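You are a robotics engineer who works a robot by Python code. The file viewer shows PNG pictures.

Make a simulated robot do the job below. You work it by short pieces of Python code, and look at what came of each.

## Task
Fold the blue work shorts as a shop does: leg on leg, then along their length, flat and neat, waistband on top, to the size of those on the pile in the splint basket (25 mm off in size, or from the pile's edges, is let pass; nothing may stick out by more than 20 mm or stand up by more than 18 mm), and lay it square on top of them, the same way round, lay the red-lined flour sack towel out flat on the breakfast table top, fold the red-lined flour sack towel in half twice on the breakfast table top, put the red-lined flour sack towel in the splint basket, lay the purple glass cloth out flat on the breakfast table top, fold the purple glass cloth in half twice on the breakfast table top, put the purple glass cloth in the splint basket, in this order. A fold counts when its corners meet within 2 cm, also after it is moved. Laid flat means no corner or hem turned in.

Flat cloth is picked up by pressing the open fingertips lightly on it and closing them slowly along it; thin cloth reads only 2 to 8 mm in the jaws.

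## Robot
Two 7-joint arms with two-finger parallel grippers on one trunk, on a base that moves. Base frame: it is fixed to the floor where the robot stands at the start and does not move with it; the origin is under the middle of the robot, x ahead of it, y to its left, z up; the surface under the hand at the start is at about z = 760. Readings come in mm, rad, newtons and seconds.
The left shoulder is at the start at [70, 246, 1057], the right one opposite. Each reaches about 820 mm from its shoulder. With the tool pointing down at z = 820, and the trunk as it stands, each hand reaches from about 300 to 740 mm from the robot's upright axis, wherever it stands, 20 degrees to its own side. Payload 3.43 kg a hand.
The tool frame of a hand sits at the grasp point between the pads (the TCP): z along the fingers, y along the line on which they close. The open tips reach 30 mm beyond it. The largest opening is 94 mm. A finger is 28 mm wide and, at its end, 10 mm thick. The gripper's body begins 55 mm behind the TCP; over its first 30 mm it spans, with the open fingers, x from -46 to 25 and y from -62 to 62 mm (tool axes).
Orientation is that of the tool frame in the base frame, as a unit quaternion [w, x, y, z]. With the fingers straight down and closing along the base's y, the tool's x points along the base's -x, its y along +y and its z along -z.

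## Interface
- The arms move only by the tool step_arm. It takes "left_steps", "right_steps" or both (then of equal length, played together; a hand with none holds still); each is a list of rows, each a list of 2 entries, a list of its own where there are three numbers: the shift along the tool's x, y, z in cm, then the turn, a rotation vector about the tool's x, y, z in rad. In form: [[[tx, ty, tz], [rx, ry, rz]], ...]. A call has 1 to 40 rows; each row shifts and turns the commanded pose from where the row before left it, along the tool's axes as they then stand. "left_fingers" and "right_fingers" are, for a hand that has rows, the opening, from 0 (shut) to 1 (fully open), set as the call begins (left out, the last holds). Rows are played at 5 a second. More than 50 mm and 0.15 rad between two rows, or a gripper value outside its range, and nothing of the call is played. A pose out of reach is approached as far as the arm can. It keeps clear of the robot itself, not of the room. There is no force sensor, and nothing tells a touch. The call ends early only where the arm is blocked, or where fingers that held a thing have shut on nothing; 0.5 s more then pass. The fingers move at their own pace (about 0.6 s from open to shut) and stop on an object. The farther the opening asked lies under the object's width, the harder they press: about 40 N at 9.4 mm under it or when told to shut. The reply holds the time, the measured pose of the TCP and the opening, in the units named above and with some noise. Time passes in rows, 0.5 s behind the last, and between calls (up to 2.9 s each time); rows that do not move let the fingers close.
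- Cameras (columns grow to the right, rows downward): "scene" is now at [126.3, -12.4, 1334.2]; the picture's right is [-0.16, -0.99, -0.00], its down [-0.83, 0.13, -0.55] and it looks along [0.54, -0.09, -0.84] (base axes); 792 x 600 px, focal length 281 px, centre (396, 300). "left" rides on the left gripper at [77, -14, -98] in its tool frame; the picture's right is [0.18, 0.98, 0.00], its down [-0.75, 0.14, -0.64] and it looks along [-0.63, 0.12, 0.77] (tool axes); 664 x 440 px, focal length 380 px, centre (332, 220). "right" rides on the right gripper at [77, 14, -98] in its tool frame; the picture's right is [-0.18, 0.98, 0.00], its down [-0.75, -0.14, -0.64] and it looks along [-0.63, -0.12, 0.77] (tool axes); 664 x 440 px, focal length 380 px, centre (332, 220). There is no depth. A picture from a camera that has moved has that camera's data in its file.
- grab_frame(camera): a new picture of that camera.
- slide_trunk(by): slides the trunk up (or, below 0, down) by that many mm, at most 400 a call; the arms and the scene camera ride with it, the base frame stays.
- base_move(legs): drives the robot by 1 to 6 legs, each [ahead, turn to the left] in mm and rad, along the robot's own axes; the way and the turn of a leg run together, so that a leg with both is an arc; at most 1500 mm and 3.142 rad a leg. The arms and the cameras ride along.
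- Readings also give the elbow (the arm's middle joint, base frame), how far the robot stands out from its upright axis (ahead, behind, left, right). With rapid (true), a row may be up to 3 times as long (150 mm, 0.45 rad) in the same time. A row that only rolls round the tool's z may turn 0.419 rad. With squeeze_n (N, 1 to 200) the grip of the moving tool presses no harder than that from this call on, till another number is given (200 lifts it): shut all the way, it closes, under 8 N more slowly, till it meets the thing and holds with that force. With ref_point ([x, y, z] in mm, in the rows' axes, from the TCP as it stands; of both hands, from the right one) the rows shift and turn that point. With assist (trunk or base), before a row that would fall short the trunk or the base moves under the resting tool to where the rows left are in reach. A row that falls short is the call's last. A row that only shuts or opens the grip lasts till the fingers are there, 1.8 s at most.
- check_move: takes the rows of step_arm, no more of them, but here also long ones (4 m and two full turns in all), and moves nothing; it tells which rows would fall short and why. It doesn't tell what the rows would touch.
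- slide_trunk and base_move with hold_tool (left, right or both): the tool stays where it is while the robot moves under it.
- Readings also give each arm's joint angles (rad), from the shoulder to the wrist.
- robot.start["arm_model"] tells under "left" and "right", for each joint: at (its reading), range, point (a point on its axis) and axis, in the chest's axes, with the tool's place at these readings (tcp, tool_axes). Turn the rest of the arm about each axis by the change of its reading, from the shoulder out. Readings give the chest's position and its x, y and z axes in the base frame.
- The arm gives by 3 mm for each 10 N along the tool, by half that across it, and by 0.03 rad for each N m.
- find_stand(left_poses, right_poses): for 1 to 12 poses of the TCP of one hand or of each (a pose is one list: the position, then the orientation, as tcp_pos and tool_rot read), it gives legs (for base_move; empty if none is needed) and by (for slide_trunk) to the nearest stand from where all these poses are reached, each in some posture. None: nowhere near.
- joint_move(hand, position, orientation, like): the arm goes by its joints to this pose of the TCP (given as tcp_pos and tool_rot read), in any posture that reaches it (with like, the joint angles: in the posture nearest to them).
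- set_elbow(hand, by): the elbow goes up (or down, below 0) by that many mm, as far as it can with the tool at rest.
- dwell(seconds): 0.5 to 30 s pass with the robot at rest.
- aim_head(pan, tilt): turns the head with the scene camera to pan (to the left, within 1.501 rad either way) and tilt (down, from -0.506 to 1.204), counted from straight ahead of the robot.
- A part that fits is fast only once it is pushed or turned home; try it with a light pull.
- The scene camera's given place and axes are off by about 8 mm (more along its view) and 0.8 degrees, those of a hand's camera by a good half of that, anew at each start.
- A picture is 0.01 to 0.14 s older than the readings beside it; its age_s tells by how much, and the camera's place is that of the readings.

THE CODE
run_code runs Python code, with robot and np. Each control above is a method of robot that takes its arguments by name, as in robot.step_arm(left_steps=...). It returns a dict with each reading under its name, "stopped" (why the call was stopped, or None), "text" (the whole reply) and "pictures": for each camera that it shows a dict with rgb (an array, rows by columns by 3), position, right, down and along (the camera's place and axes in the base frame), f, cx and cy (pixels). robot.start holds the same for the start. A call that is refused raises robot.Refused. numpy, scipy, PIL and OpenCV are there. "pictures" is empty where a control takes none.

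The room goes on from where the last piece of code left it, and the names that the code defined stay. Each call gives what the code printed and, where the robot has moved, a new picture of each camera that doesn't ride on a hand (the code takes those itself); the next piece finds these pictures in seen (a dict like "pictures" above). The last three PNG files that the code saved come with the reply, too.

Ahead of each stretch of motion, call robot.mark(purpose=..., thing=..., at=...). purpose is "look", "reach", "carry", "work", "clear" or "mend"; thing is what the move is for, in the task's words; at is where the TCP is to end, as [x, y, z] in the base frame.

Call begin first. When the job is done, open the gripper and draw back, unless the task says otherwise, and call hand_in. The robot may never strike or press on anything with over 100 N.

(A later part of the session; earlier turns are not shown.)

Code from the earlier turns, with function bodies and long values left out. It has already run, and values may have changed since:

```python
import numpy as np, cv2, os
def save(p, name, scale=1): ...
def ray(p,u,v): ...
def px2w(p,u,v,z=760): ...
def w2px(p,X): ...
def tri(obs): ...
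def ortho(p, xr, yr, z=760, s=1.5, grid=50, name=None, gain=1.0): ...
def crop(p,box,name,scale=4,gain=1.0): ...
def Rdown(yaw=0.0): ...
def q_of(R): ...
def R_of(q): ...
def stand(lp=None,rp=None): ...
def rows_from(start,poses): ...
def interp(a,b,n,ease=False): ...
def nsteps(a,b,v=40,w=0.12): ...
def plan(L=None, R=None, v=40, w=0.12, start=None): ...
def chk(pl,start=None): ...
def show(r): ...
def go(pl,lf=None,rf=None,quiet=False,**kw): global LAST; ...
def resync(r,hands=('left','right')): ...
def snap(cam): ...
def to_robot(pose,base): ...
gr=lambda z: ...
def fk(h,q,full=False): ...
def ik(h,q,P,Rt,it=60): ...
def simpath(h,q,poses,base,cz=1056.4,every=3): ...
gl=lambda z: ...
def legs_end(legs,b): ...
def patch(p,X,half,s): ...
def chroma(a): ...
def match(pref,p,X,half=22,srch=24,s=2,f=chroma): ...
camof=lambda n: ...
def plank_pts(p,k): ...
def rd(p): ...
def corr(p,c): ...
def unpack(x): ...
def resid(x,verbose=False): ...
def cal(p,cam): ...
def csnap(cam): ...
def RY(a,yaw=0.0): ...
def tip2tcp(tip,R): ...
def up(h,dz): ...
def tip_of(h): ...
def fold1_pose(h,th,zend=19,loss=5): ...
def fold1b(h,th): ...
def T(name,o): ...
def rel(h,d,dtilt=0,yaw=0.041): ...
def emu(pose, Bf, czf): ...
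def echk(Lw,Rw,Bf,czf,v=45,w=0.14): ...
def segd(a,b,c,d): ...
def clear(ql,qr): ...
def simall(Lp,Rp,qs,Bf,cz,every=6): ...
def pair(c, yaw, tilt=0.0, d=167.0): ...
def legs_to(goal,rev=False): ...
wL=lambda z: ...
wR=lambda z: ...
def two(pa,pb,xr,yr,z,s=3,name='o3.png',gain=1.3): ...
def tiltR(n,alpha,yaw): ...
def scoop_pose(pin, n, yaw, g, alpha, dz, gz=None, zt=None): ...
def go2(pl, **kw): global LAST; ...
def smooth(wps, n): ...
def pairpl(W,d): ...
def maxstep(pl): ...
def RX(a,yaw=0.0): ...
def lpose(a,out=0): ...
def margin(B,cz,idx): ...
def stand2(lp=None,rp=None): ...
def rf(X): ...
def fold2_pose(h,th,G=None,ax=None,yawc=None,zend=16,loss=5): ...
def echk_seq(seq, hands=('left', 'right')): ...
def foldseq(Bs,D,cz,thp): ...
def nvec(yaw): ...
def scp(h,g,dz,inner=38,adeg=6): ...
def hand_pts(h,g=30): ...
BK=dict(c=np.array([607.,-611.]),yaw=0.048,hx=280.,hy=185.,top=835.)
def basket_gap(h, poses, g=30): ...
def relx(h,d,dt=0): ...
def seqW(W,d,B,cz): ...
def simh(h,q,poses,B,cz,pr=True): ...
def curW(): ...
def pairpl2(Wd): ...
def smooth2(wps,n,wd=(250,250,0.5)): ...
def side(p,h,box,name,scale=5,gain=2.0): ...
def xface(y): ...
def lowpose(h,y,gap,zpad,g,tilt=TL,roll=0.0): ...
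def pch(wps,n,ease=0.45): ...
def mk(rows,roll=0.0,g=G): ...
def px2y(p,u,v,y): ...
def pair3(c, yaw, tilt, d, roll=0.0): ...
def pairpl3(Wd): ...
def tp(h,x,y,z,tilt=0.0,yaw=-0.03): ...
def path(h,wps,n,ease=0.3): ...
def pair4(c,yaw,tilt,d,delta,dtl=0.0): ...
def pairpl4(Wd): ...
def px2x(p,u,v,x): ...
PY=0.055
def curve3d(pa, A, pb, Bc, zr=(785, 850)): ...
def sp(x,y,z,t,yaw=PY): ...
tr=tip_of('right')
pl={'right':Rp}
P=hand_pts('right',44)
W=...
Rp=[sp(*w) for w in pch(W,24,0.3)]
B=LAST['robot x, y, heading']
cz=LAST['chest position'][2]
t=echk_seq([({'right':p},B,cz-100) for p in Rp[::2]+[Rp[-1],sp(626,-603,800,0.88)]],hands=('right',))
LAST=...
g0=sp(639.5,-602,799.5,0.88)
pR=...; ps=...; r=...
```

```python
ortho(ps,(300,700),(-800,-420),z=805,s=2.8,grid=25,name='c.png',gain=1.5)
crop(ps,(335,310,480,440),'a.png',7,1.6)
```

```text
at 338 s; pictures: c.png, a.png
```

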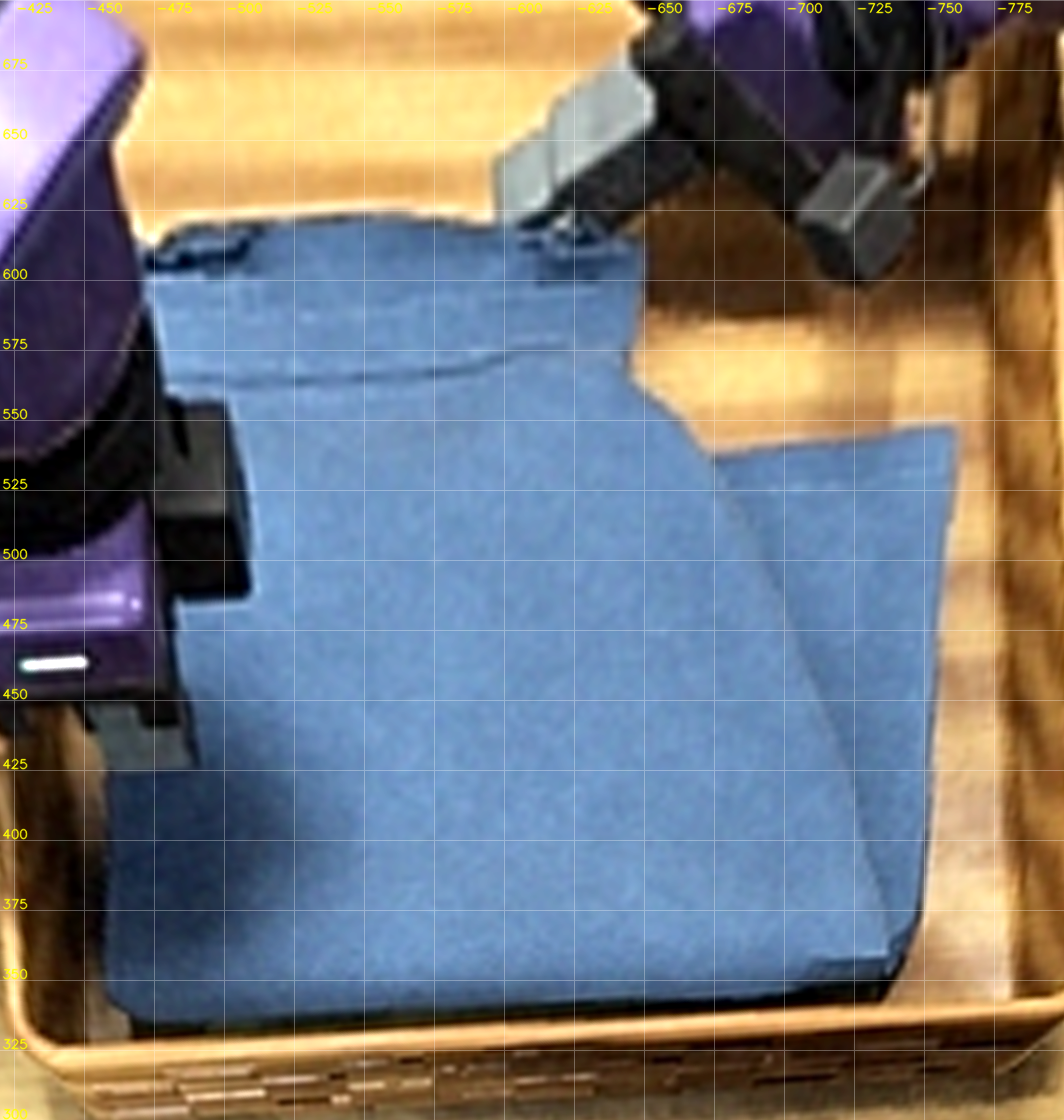

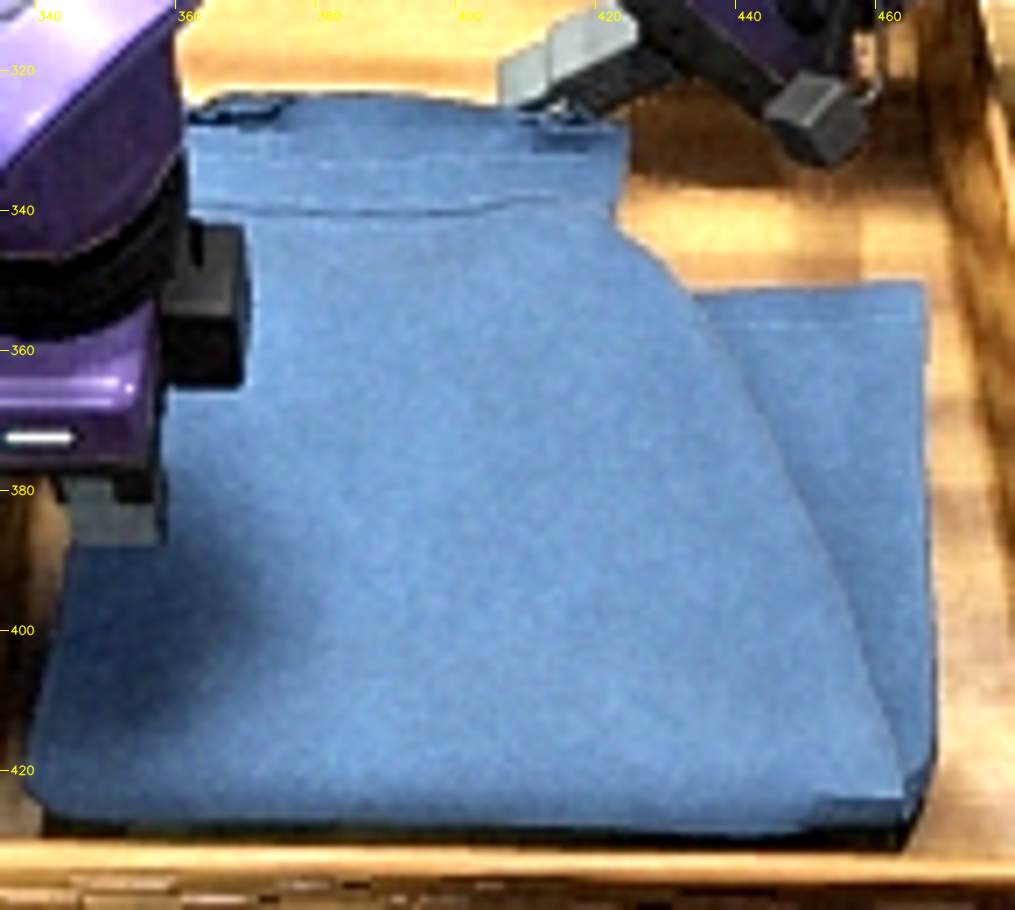

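```python
tl=tip_of('left')
Lw=[(0,*tl,0.1,PY),(5,520,-570,866,-0.25,PY),(9,570,-610,830,-0.38,PY),(11,566,-614,811,-0.38,PY),(16,515,-640,811.5,-0.3,PY),(22,445,-668,811.5,-0.2,PY),(27,378,-692,811,-0.05,PY),(29,372,-690,822,0.0,PY),(34,385,-590,880,0.0,PY)]
Lp=path('left',Lw,34,0.1); pl={'left':Lp}; print(maxstep(pl),basket_gap('left',Lp,0)); rc=chk(pl)
if 'every row' in rc['text']:
    robot.mark(purpose='work',thing='folded blue work shorts (brush flat)',at=[374,-692,841])
    r=go2(pl)
    pR=csnap('right'); pL=csnap('left'); ps=csnap('scene'); save(pR,'b.png',1.4); save(pL,'c.png',1.4)
    ortho(ps,(300,700),(-800,-420),z=805,s=2.8,grid=25,name='a.png',gain=1.5)
```

```text
{'left': (np.float64(32.4), np.float64(0.08))} (np.float64(24.5), np.float64(808.1))
every row is in reach
t 345.4 stopped None base [13.7, -608.6, 0.064] chest z 1150
 left [ 383.9 -590.   910. ] err [-1.1  0.   0. ] rot err 0.006 w 0.0 j [1.24 0.38 1.71 1.98 0.57 2.11 2.4 ] elbow [330.0, -260.0, 1062.0]
 right [ 626.1 -627.   820.4] err [ 0.3 -0.4  0.8] rot err 0.004 w 2.7 j [ 1.38  0.45  1.22  1.01 -0.18 -0.98  0.22] elbow [376.0, -930.0, 1088.0]
at 345 s; pictures: scene, b.png, c.png, a.png
```

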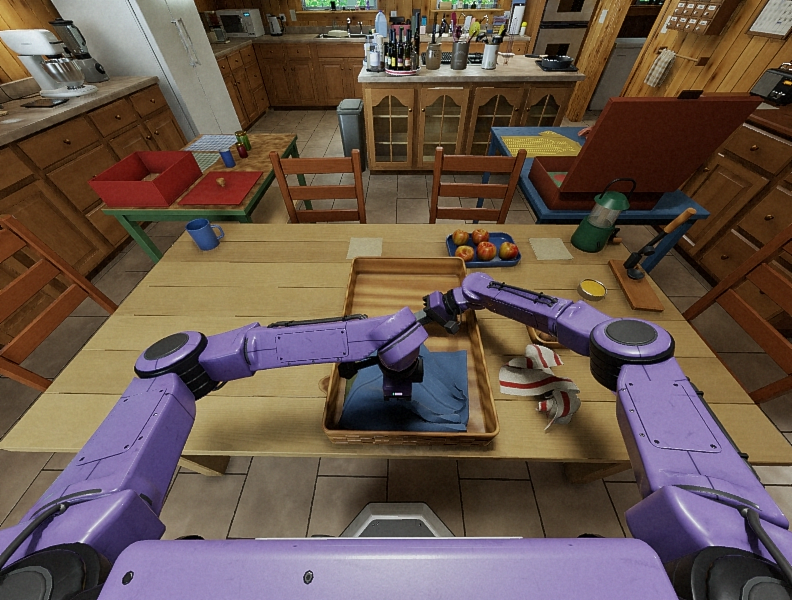

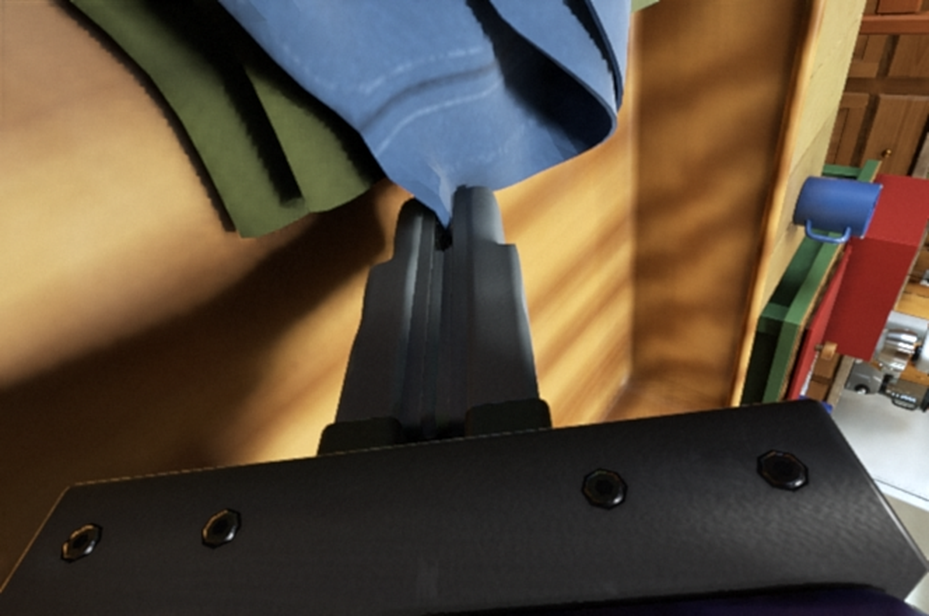

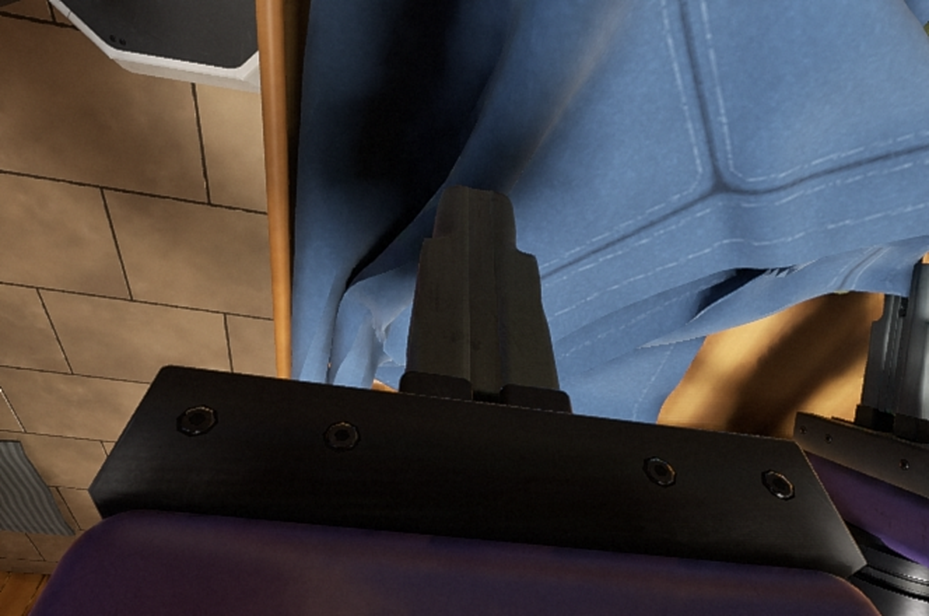

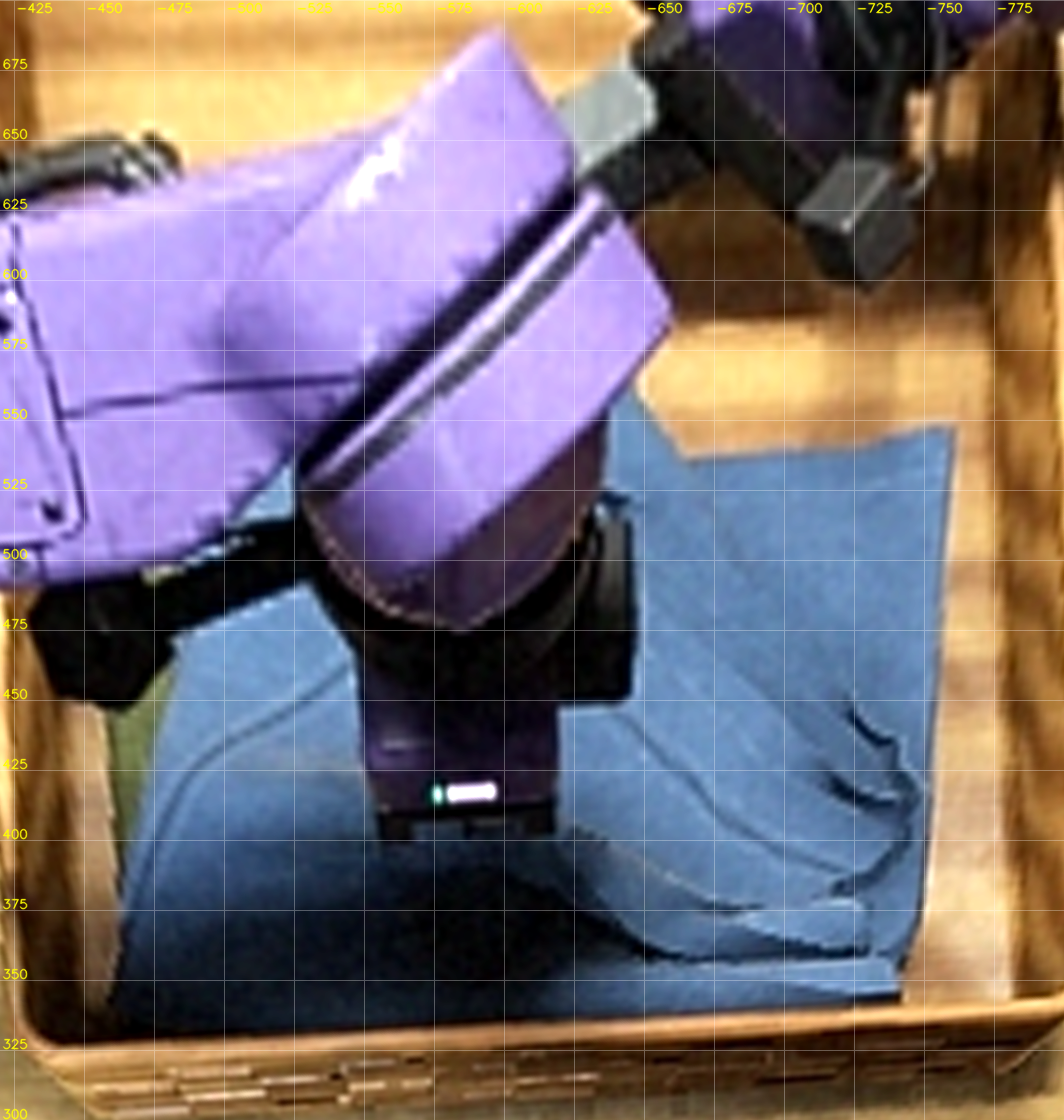

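```python
tl=tip_of('left')
Lp=path('left',[(0,*tl,0.0,PY),(1,440,-500,960,0.0,PY)],8,0.4)
robot.mark(purpose='mend',thing='folded blue work shorts (see the bunched upper leg)',at=[440,-500,990])
r=go2({'left':Lp})
pR=csnap('right'); pL=csnap('left'); ps=csnap('scene'); save(pL,'c.png',1.6)
ortho(ps,(300,700),(-800,-420),z=810,s=2.8,grid=25,name='a.png',gain=1.5)
ortho(pL,(300,700),(-800,-420),z=810,s=2.8,grid=25,name='b.png',gain=1.5)
```

```text
t 347.5 stopped None base [13.7, -608.6, 0.064] chest z 1150
 left [ 439.2 -500.5  990.6] err [-0.8 -0.5  0.6] rot err 0.004 w 0.0 j [1.42 0.62 1.82 1.97 0.74 2.19 2.12] elbow [311.0, -196.0, 1119.0]
 right [ 626.1 -626.7  820.4] err [ 0.3 -0.1  0.8] rot err 0.003 w 2.7 j [ 1.38  0.45  1.22  1.01 -0.18 -0.98  0.22] elbow [376.0, -930.0, 1088.0]
at 348 s; pictures: scene, c.png, a.png, b.png
```

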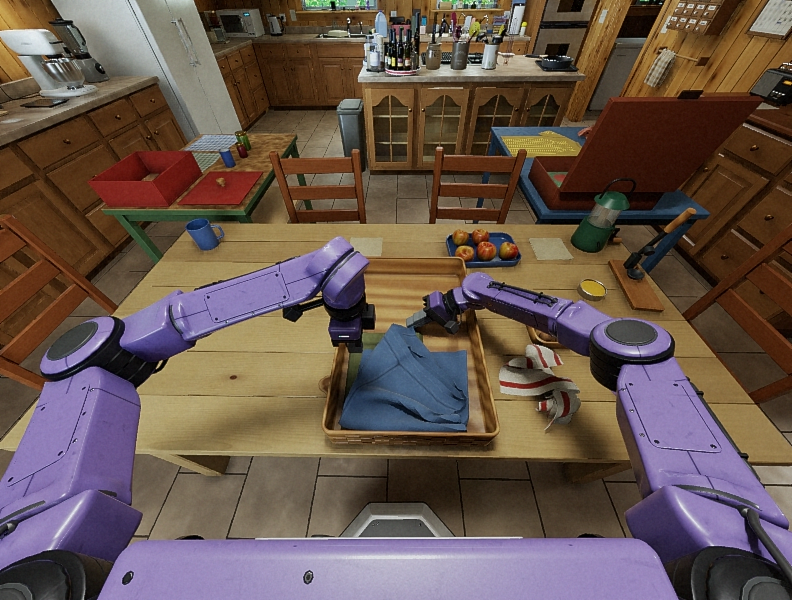

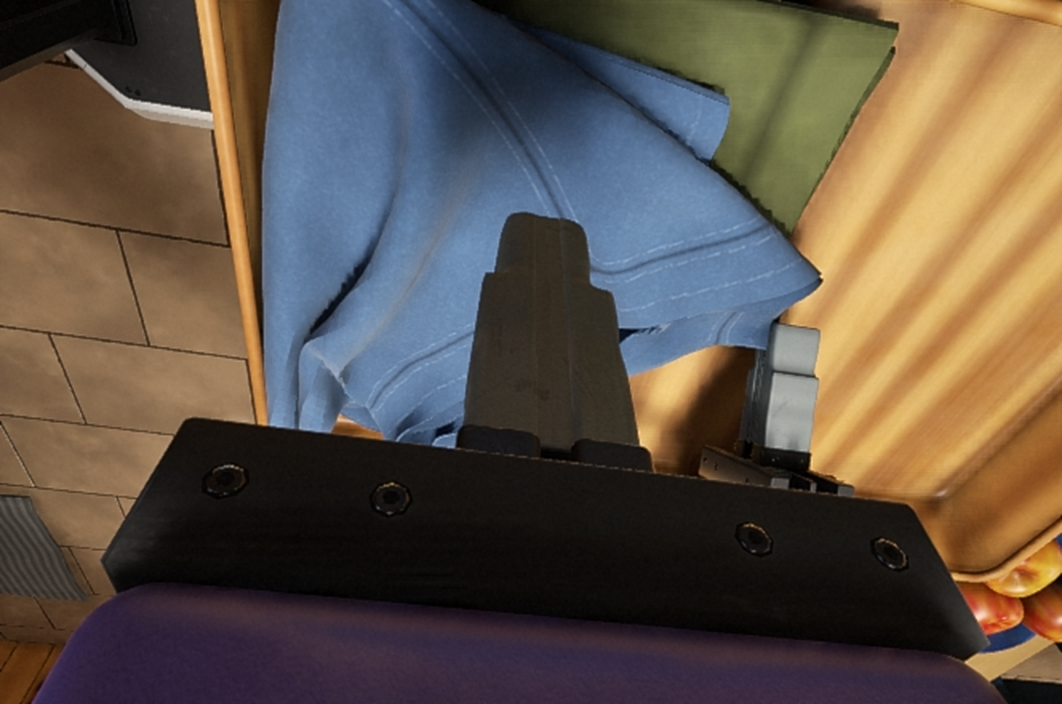

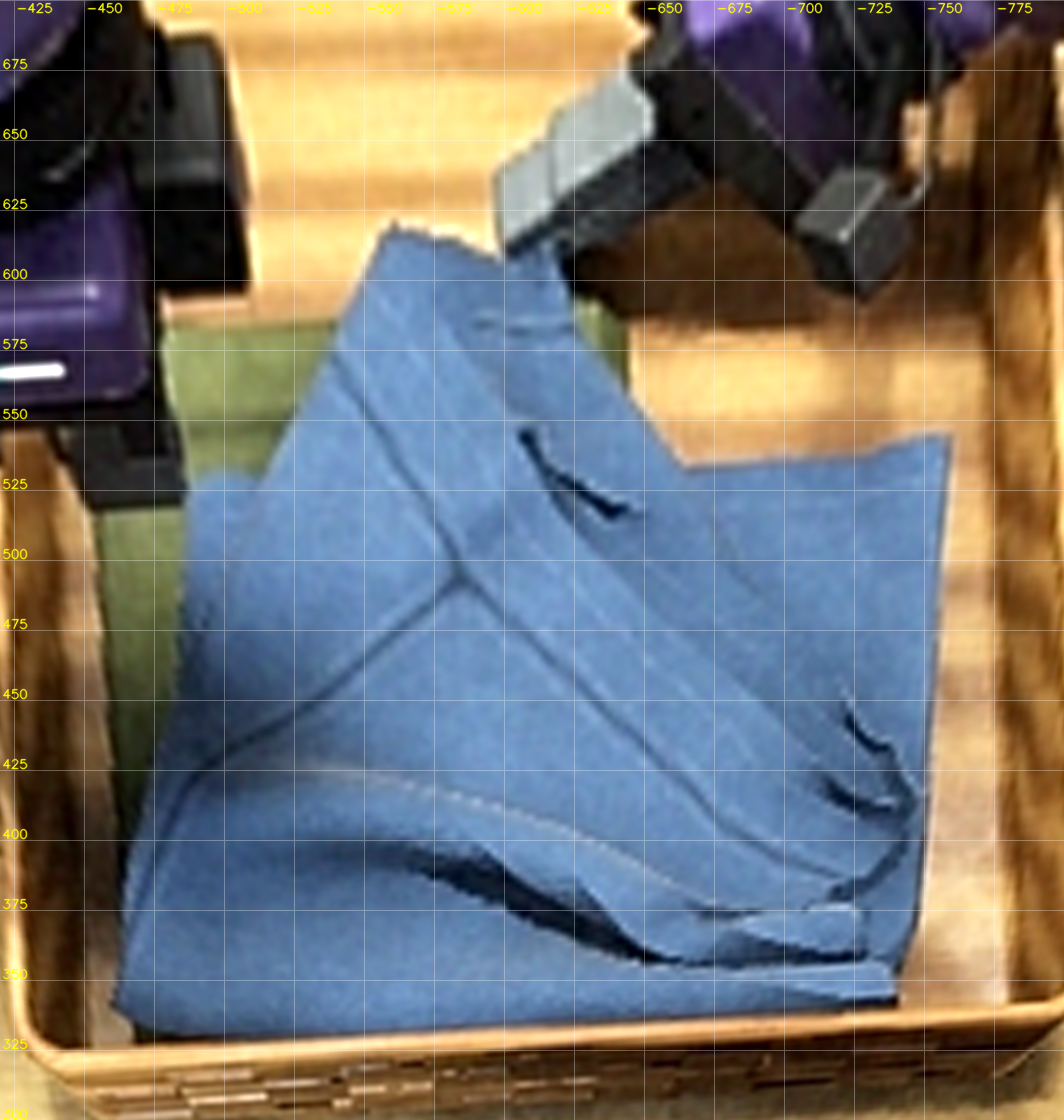

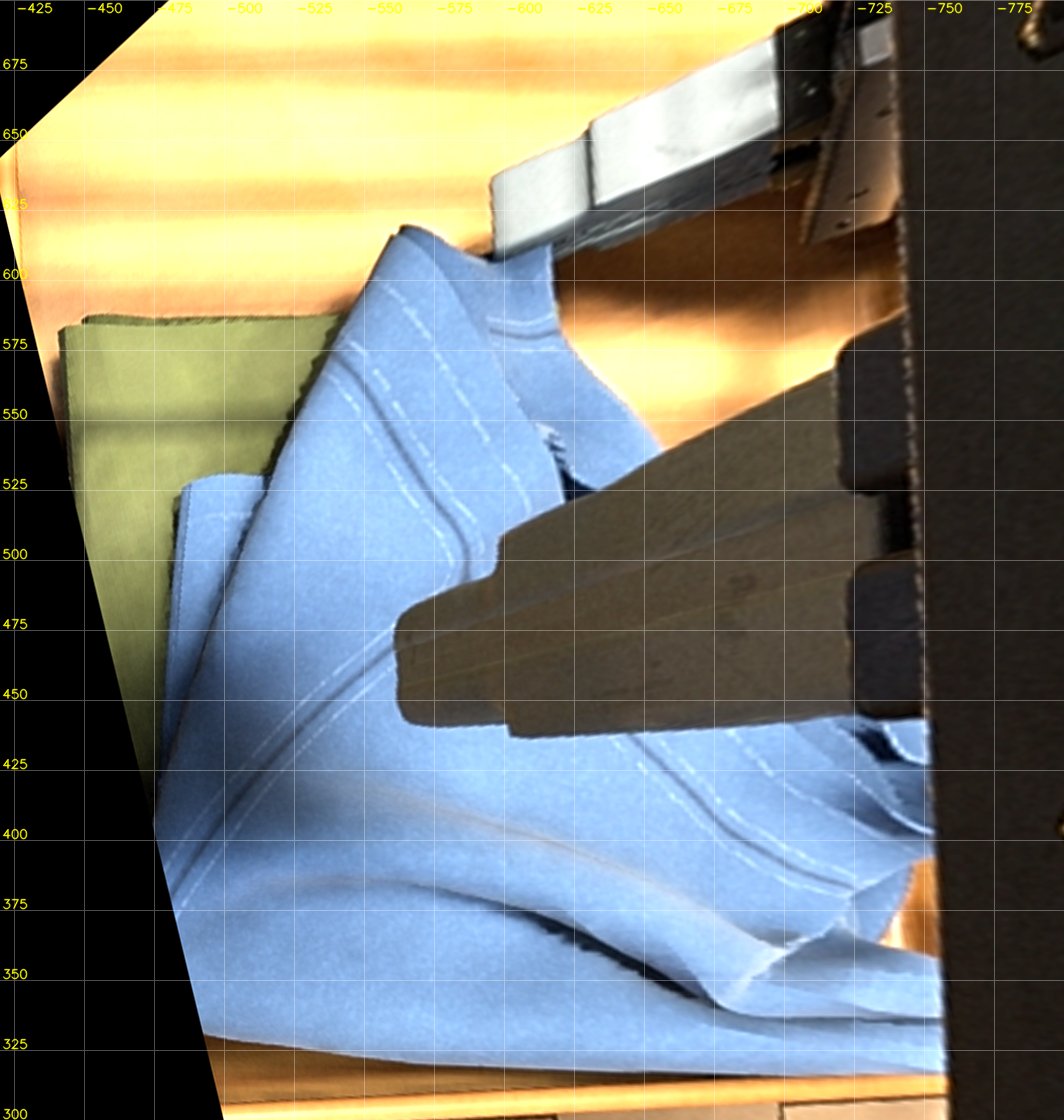

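```python
tl=tip_of('left')
Lp=path('left',[(0,*tl,0.0,PY),(1,500,-632,885,0.0,-0.66)],10,0.4)
rc=chk({'left':Lp})
if 'every row' in rc['text']:
    robot.mark(purpose='mend',thing='centre of the shorts\' waistband',at=[500,-632,915])
    r=go2({'left':Lp},lf=56/94,squeeze_n=200)
    pL2=pL; pL=csnap('left'); pR=csnap('right'); save(pL,'c.png',1.8); crop(pL,(220,0,460,200),'b.png',5,1.6)
    crop(ps,(370,315,480,430),'a.png',9,1.6)
```

```text
every row is in reach
t 350.0 stopped None base [13.7, -608.6, 0.064] chest z 1151
 left [ 499.8 -632.7  915.4] err [-0.2 -0.7  0.4] rot err 0.006 w 56.4 j [1.4  0.12 1.64 1.42 0.76 1.95 1.49] elbow [356.0, -330.0, 1104.0]
 right [ 626.2 -626.9  820.4] err [ 0.4 -0.3  0.8] rot err 0.003 w 2.7 j [ 1.38  0.45  1.22  1.01 -0.18 -0.98  0.22] elbow [376.0, -929.0, 1088.0]
at 350 s; pictures: scene, c.png, b.png, a.png
```

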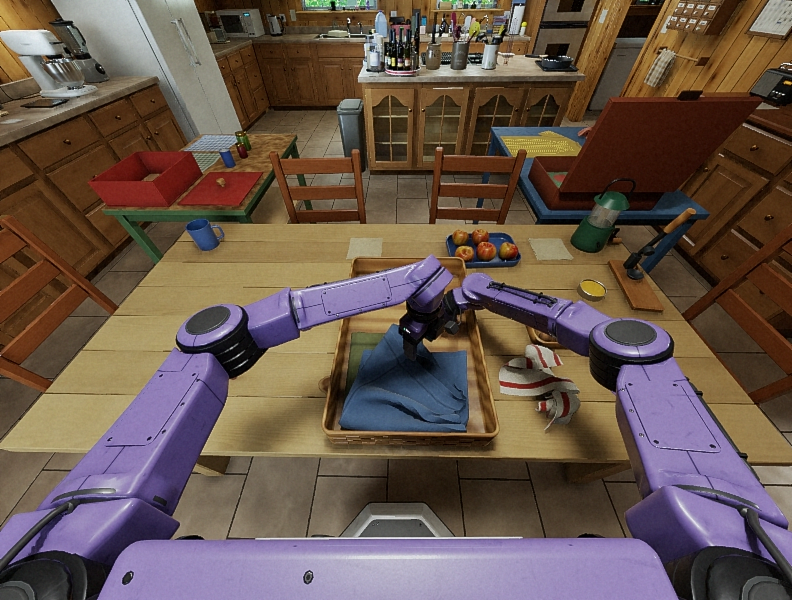

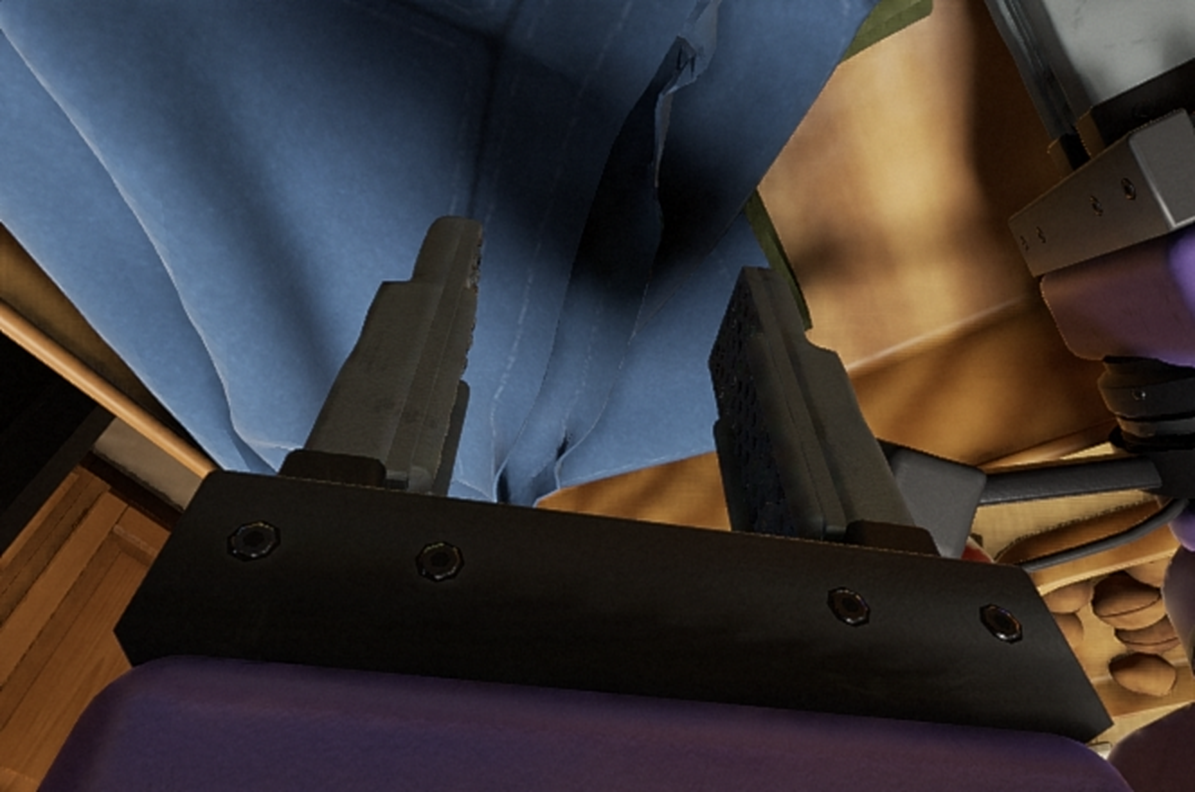

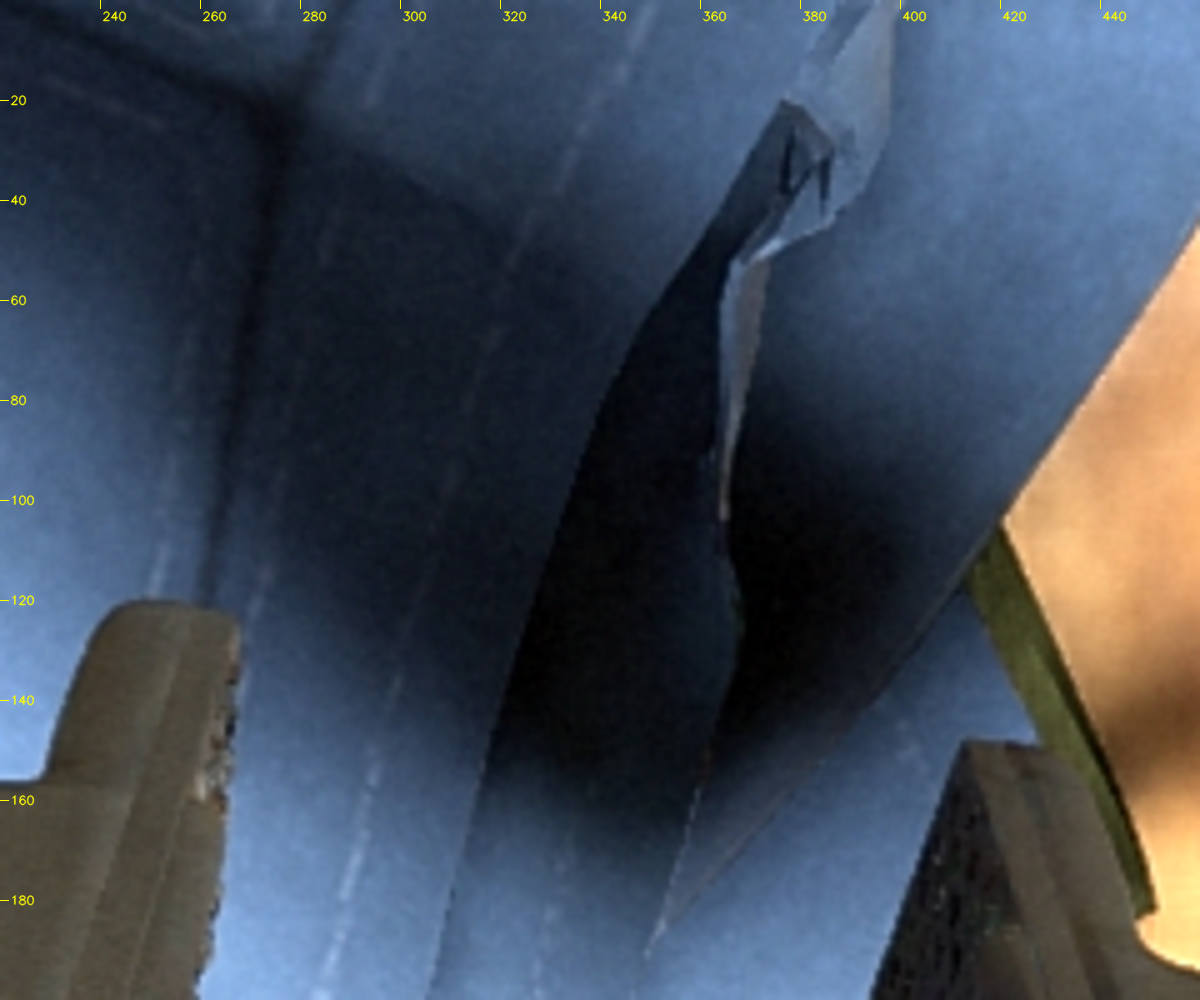

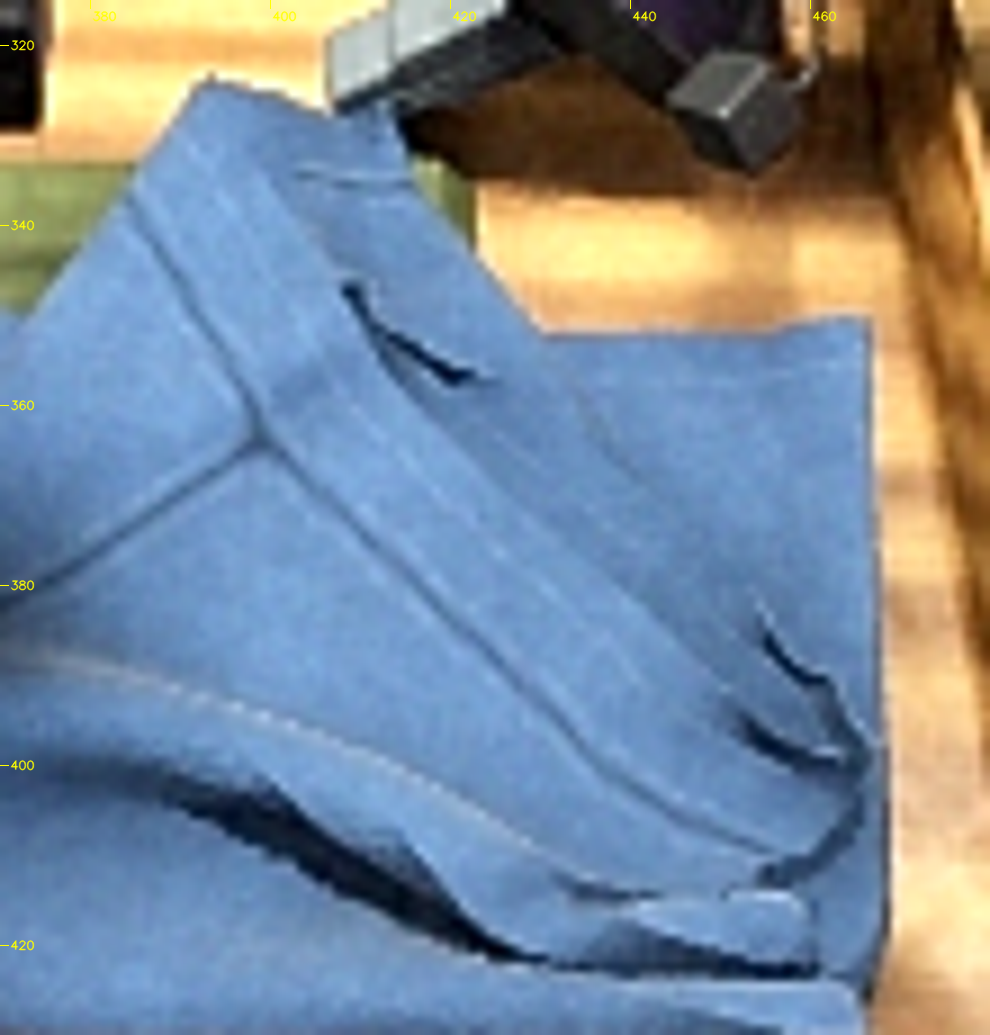

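```python
T('seam cross',[(pL,277,24),(ps,399,363.5)])
T('zigzag',[(pL,378,21),(ps,408.7,346.7)])
print(curve3d(pL,[(366,53),(364,70),(364,90),(365,105),(367,125),(360,155)],ps,[(410,349),(411.5,350.7),(416,353),(421.5,356.3),(428,362),(436,370),(446,381),(454,388)]))
print('front edge',curve3d(pL,[(365,40),(348,66),(335,95),(325,120),(316,155)],ps,[(405,343),(409,350),(412.5,356.5),(418,362),(430,373),(442,384),(452,394)]))
print('under side edge',curve3d(pL,[(458,45),(440,74),(421,103)],ps,[(413,328),(416,336),(423,344),(430.5,352),(436,361)]))
T('top corner',[(pL,298,280),(ps,466,400)])
```

```text
seam cross [ 491.3 -584.8  816.3] [0.2 0.2]
zigzag [ 536.  -605.6  824.8] [1.6 1.6]
[[ 524.9 -613.8  827.     0. ]
 [ 520.8 -620.7  827.     0. ]
 [ 516.5 -630.5  825.     0. ]
 [ 513.3 -639.7  821.2    0. ]
 [ 506.9 -659.7  802.2    0. ]
 [ 491.  -686.3  785.     0.4]]
front edge [[ 526.4 -610.6  818.2    0. ]
 [ 513.2 -619.   814.8    0. ]
 [ 501.1 -628.   819.5    0. ]
 [ 490.4 -636.9  822.8    0. ]
 [ 474.7 -655.1  820.2    0. ]]
under side edge [[ 562.  -622.4  848.     0. ]
 [ 555.3 -648.1  807.     0. ]
 [ 540.5 -653.3  819.     0. ]]
top corner [ 408.  -744.6  819.9] [1.7 1.7]
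at 350 s; pictures: none, as the robot has not moved
```

```python
m=np.array([-0.79,0.613,0]); YL=-0.66+1.5*np.pi
def sc(pin,m,g,alpha,zin,yaw):
    # inner pad's tip edge at pin, height zin
    m=np.array([m[0],m[1],0.]); m/=np.linalg.norm(m)
    tip=np.array([pin[0],pin[1],0.])-m*np.cos(alpha)*g/2; tip[2]=zin-(g/2)*np.sin(alpha)
    return tip2tcp(tip,tiltR(m,alpha,yaw))
pin=(494,-607)
P0=sc(pin,m,46,-0.1,808,YL); print(P0[0],P0[1].apply([0,0,1]))
pa=plan([(P0[0]+[0,0,14],P0[1]),P0],None,v=[14,6])
pb=[sc(pin,m,g,-0.1,807.5,YL) for g in np.linspace(40,6,9)]; pb+=[pb[-1]]*2
rc=chk({'left':pa['left']+pb})
if 'every row' in rc['text']:
    r=go2(pa,lf=46/94)
    pL=csnap('left'); crop(pL,(200,40,480,260),'a.png',4,2.2)
    r=go2({'left':pb},lf=0.0,squeeze_n=12)
    pL=csnap('left'); crop(pL,(200,40,480,260),'b.png',4,2.2); pR=csnap('right'); save(pR,'c.png',1.4)
```

```text
[ 509.71420302 -619.19342589  840.14629354] [ 0.07887357 -0.06120189 -0.99500417]
every row is in reach
t 352.0 stopped None base [13.7, -608.6, 0.064] chest z 1151
 left [ 509.2 -619.6  842. ] err [-0.5 -0.4  1.9] rot err 0.006 w 46.2 j [1.24 0.19 1.63 1.44 0.67 1.73 1.57] elbow [342.0, -311.0, 1058.0]
 right [ 626.  -626.9  820.6] err [ 0.2 -0.3  1. ] rot err 0.003 w 2.7 j [ 1.38  0.45  1.22  1.01 -0.18 -0.98  0.22] elbow [376.0, -929.0, 1088.0]
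t 354.7 stopped None base [13.7, -608.6, 0.064] chest z 1151
 left [ 493.4 -607.9  839.5] err [-0.6 -0.9  1.9] rot err 0.007 w 7.5 j [1.22 0.26 1.62 1.55 0.65 1.72 1.61] elbow [337.0, -292.0, 1054.0]
 right [ 626.  -627.   820.4] err [ 0.2 -0.4  0.8] rot err 0.003 w 2.7 j [ 1.38  0.45  1.22  1.01 -0.18 -0.98  0.22] elbow [376.0, -929.0, 1088.0]
at 355 s; pictures: scene, a.png, b.png, c.png
```

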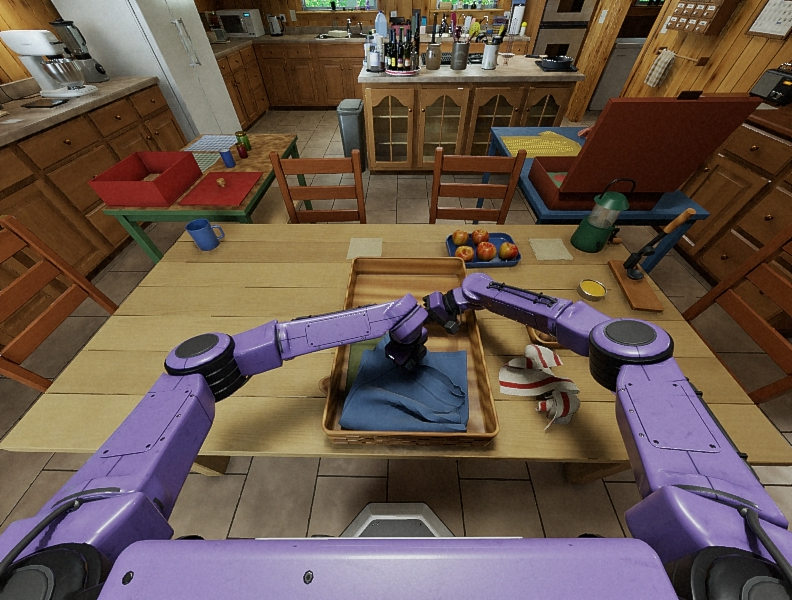

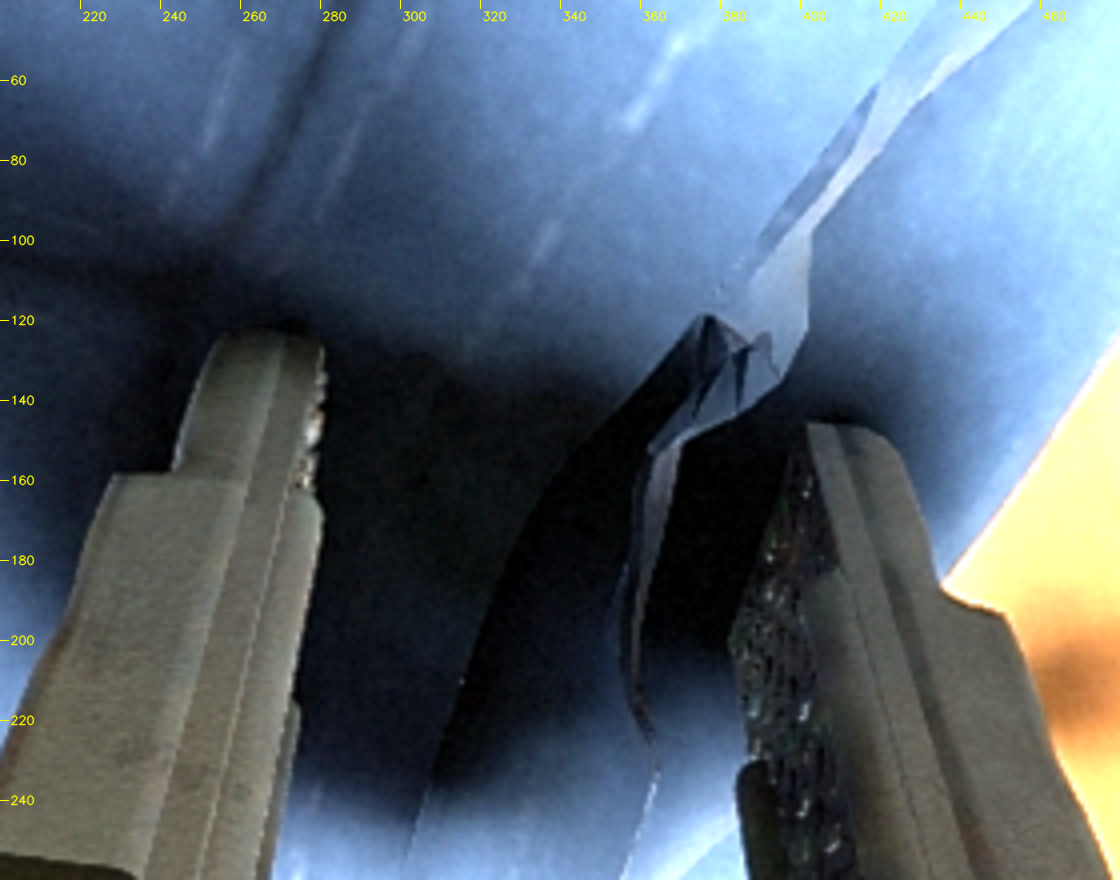

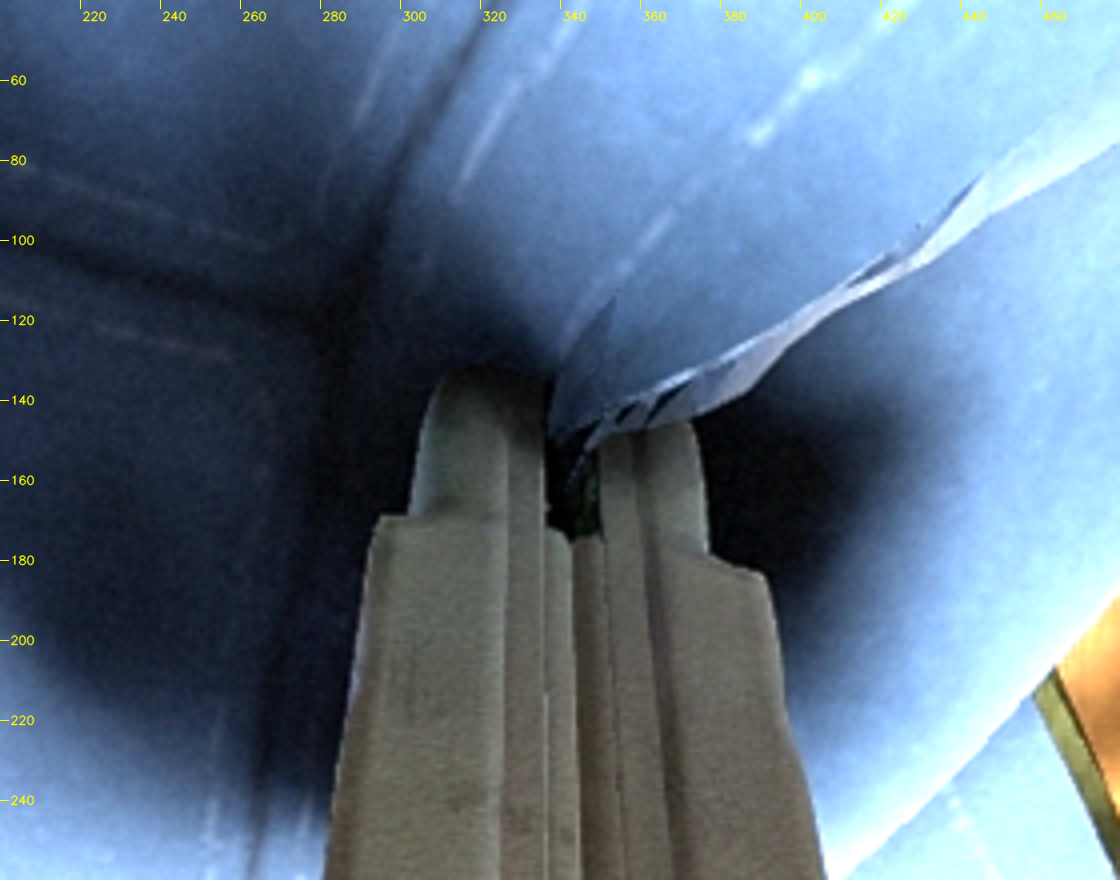

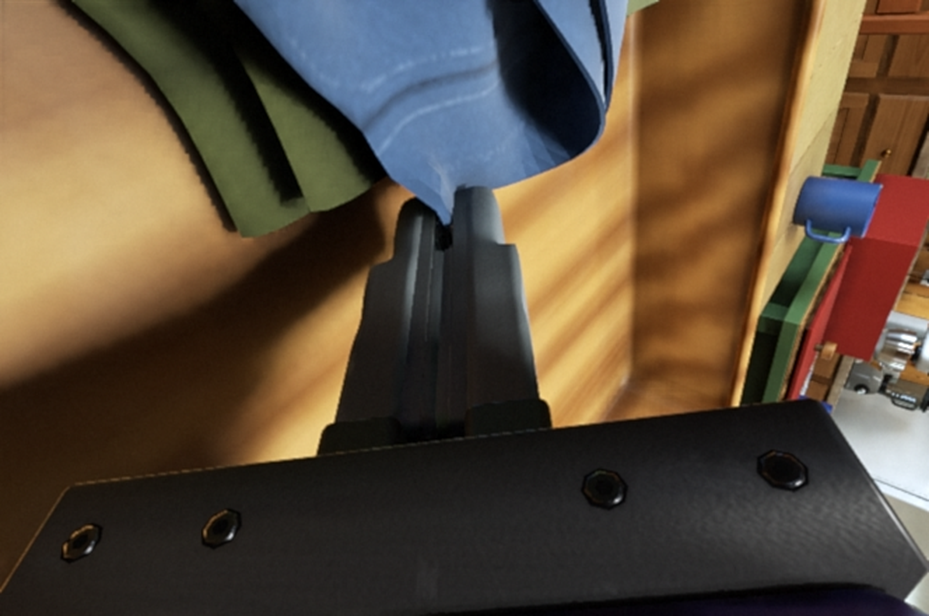

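```python
tl=tip_of('left')
W=[(0,*tl,-0.1,-0.66),(3,497,-607,826,-0.05,-0.66),(9,535,-560,838,0.0,-0.36),(15,570,-505,832,0.08,-0.06),(19,584,-480,819,0.12,PY)]
Lp=path('left',W,20,0.2); pl={'left':Lp}; print(maxstep(pl),basket_gap('left',Lp,6)); rc=chk(pl)
if 'every row' in rc['text']:
    robot.mark(purpose='mend',thing='centre of the shorts\' waistband (back to the left edge)',at=[588,-480,849])
    r=go2(pl)
    pR=csnap('right'); pL=csnap('left'); ps=csnap('scene'); save(pL,'c.png',1.5); save(pR,'b.png',1.5)
    ortho(ps,(300,700),(-800,-420),z=810,s=2.8,grid=25,name='a.png',gain=1.5)
```

```text
{'left': (np.float64(13.6), np.float64(0.069))} (np.float64(33.9), np.float64(812.6))
every row is in reach
t 359.8 stopped None base [13.7, -608.6, 0.064] chest z 1151
 left [ 586.2 -481.   849.5] err [-1.4 -1.2  0.7] rot err 0.003 w 3.4 j [1.28 0.3  1.7  1.1  0.78 1.91 1.73] elbow [340.0, -280.0, 1074.0]
 right [ 626.1 -626.8  820.3] err [ 0.3 -0.2  0.7] rot err 0.005 w 2.7 j [ 1.38  0.45  1.22  1.01 -0.18 -0.98  0.22] elbow [376.0, -929.0, 1088.0]
at 360 s; pictures: scene, c.png, b.png, a.png
```

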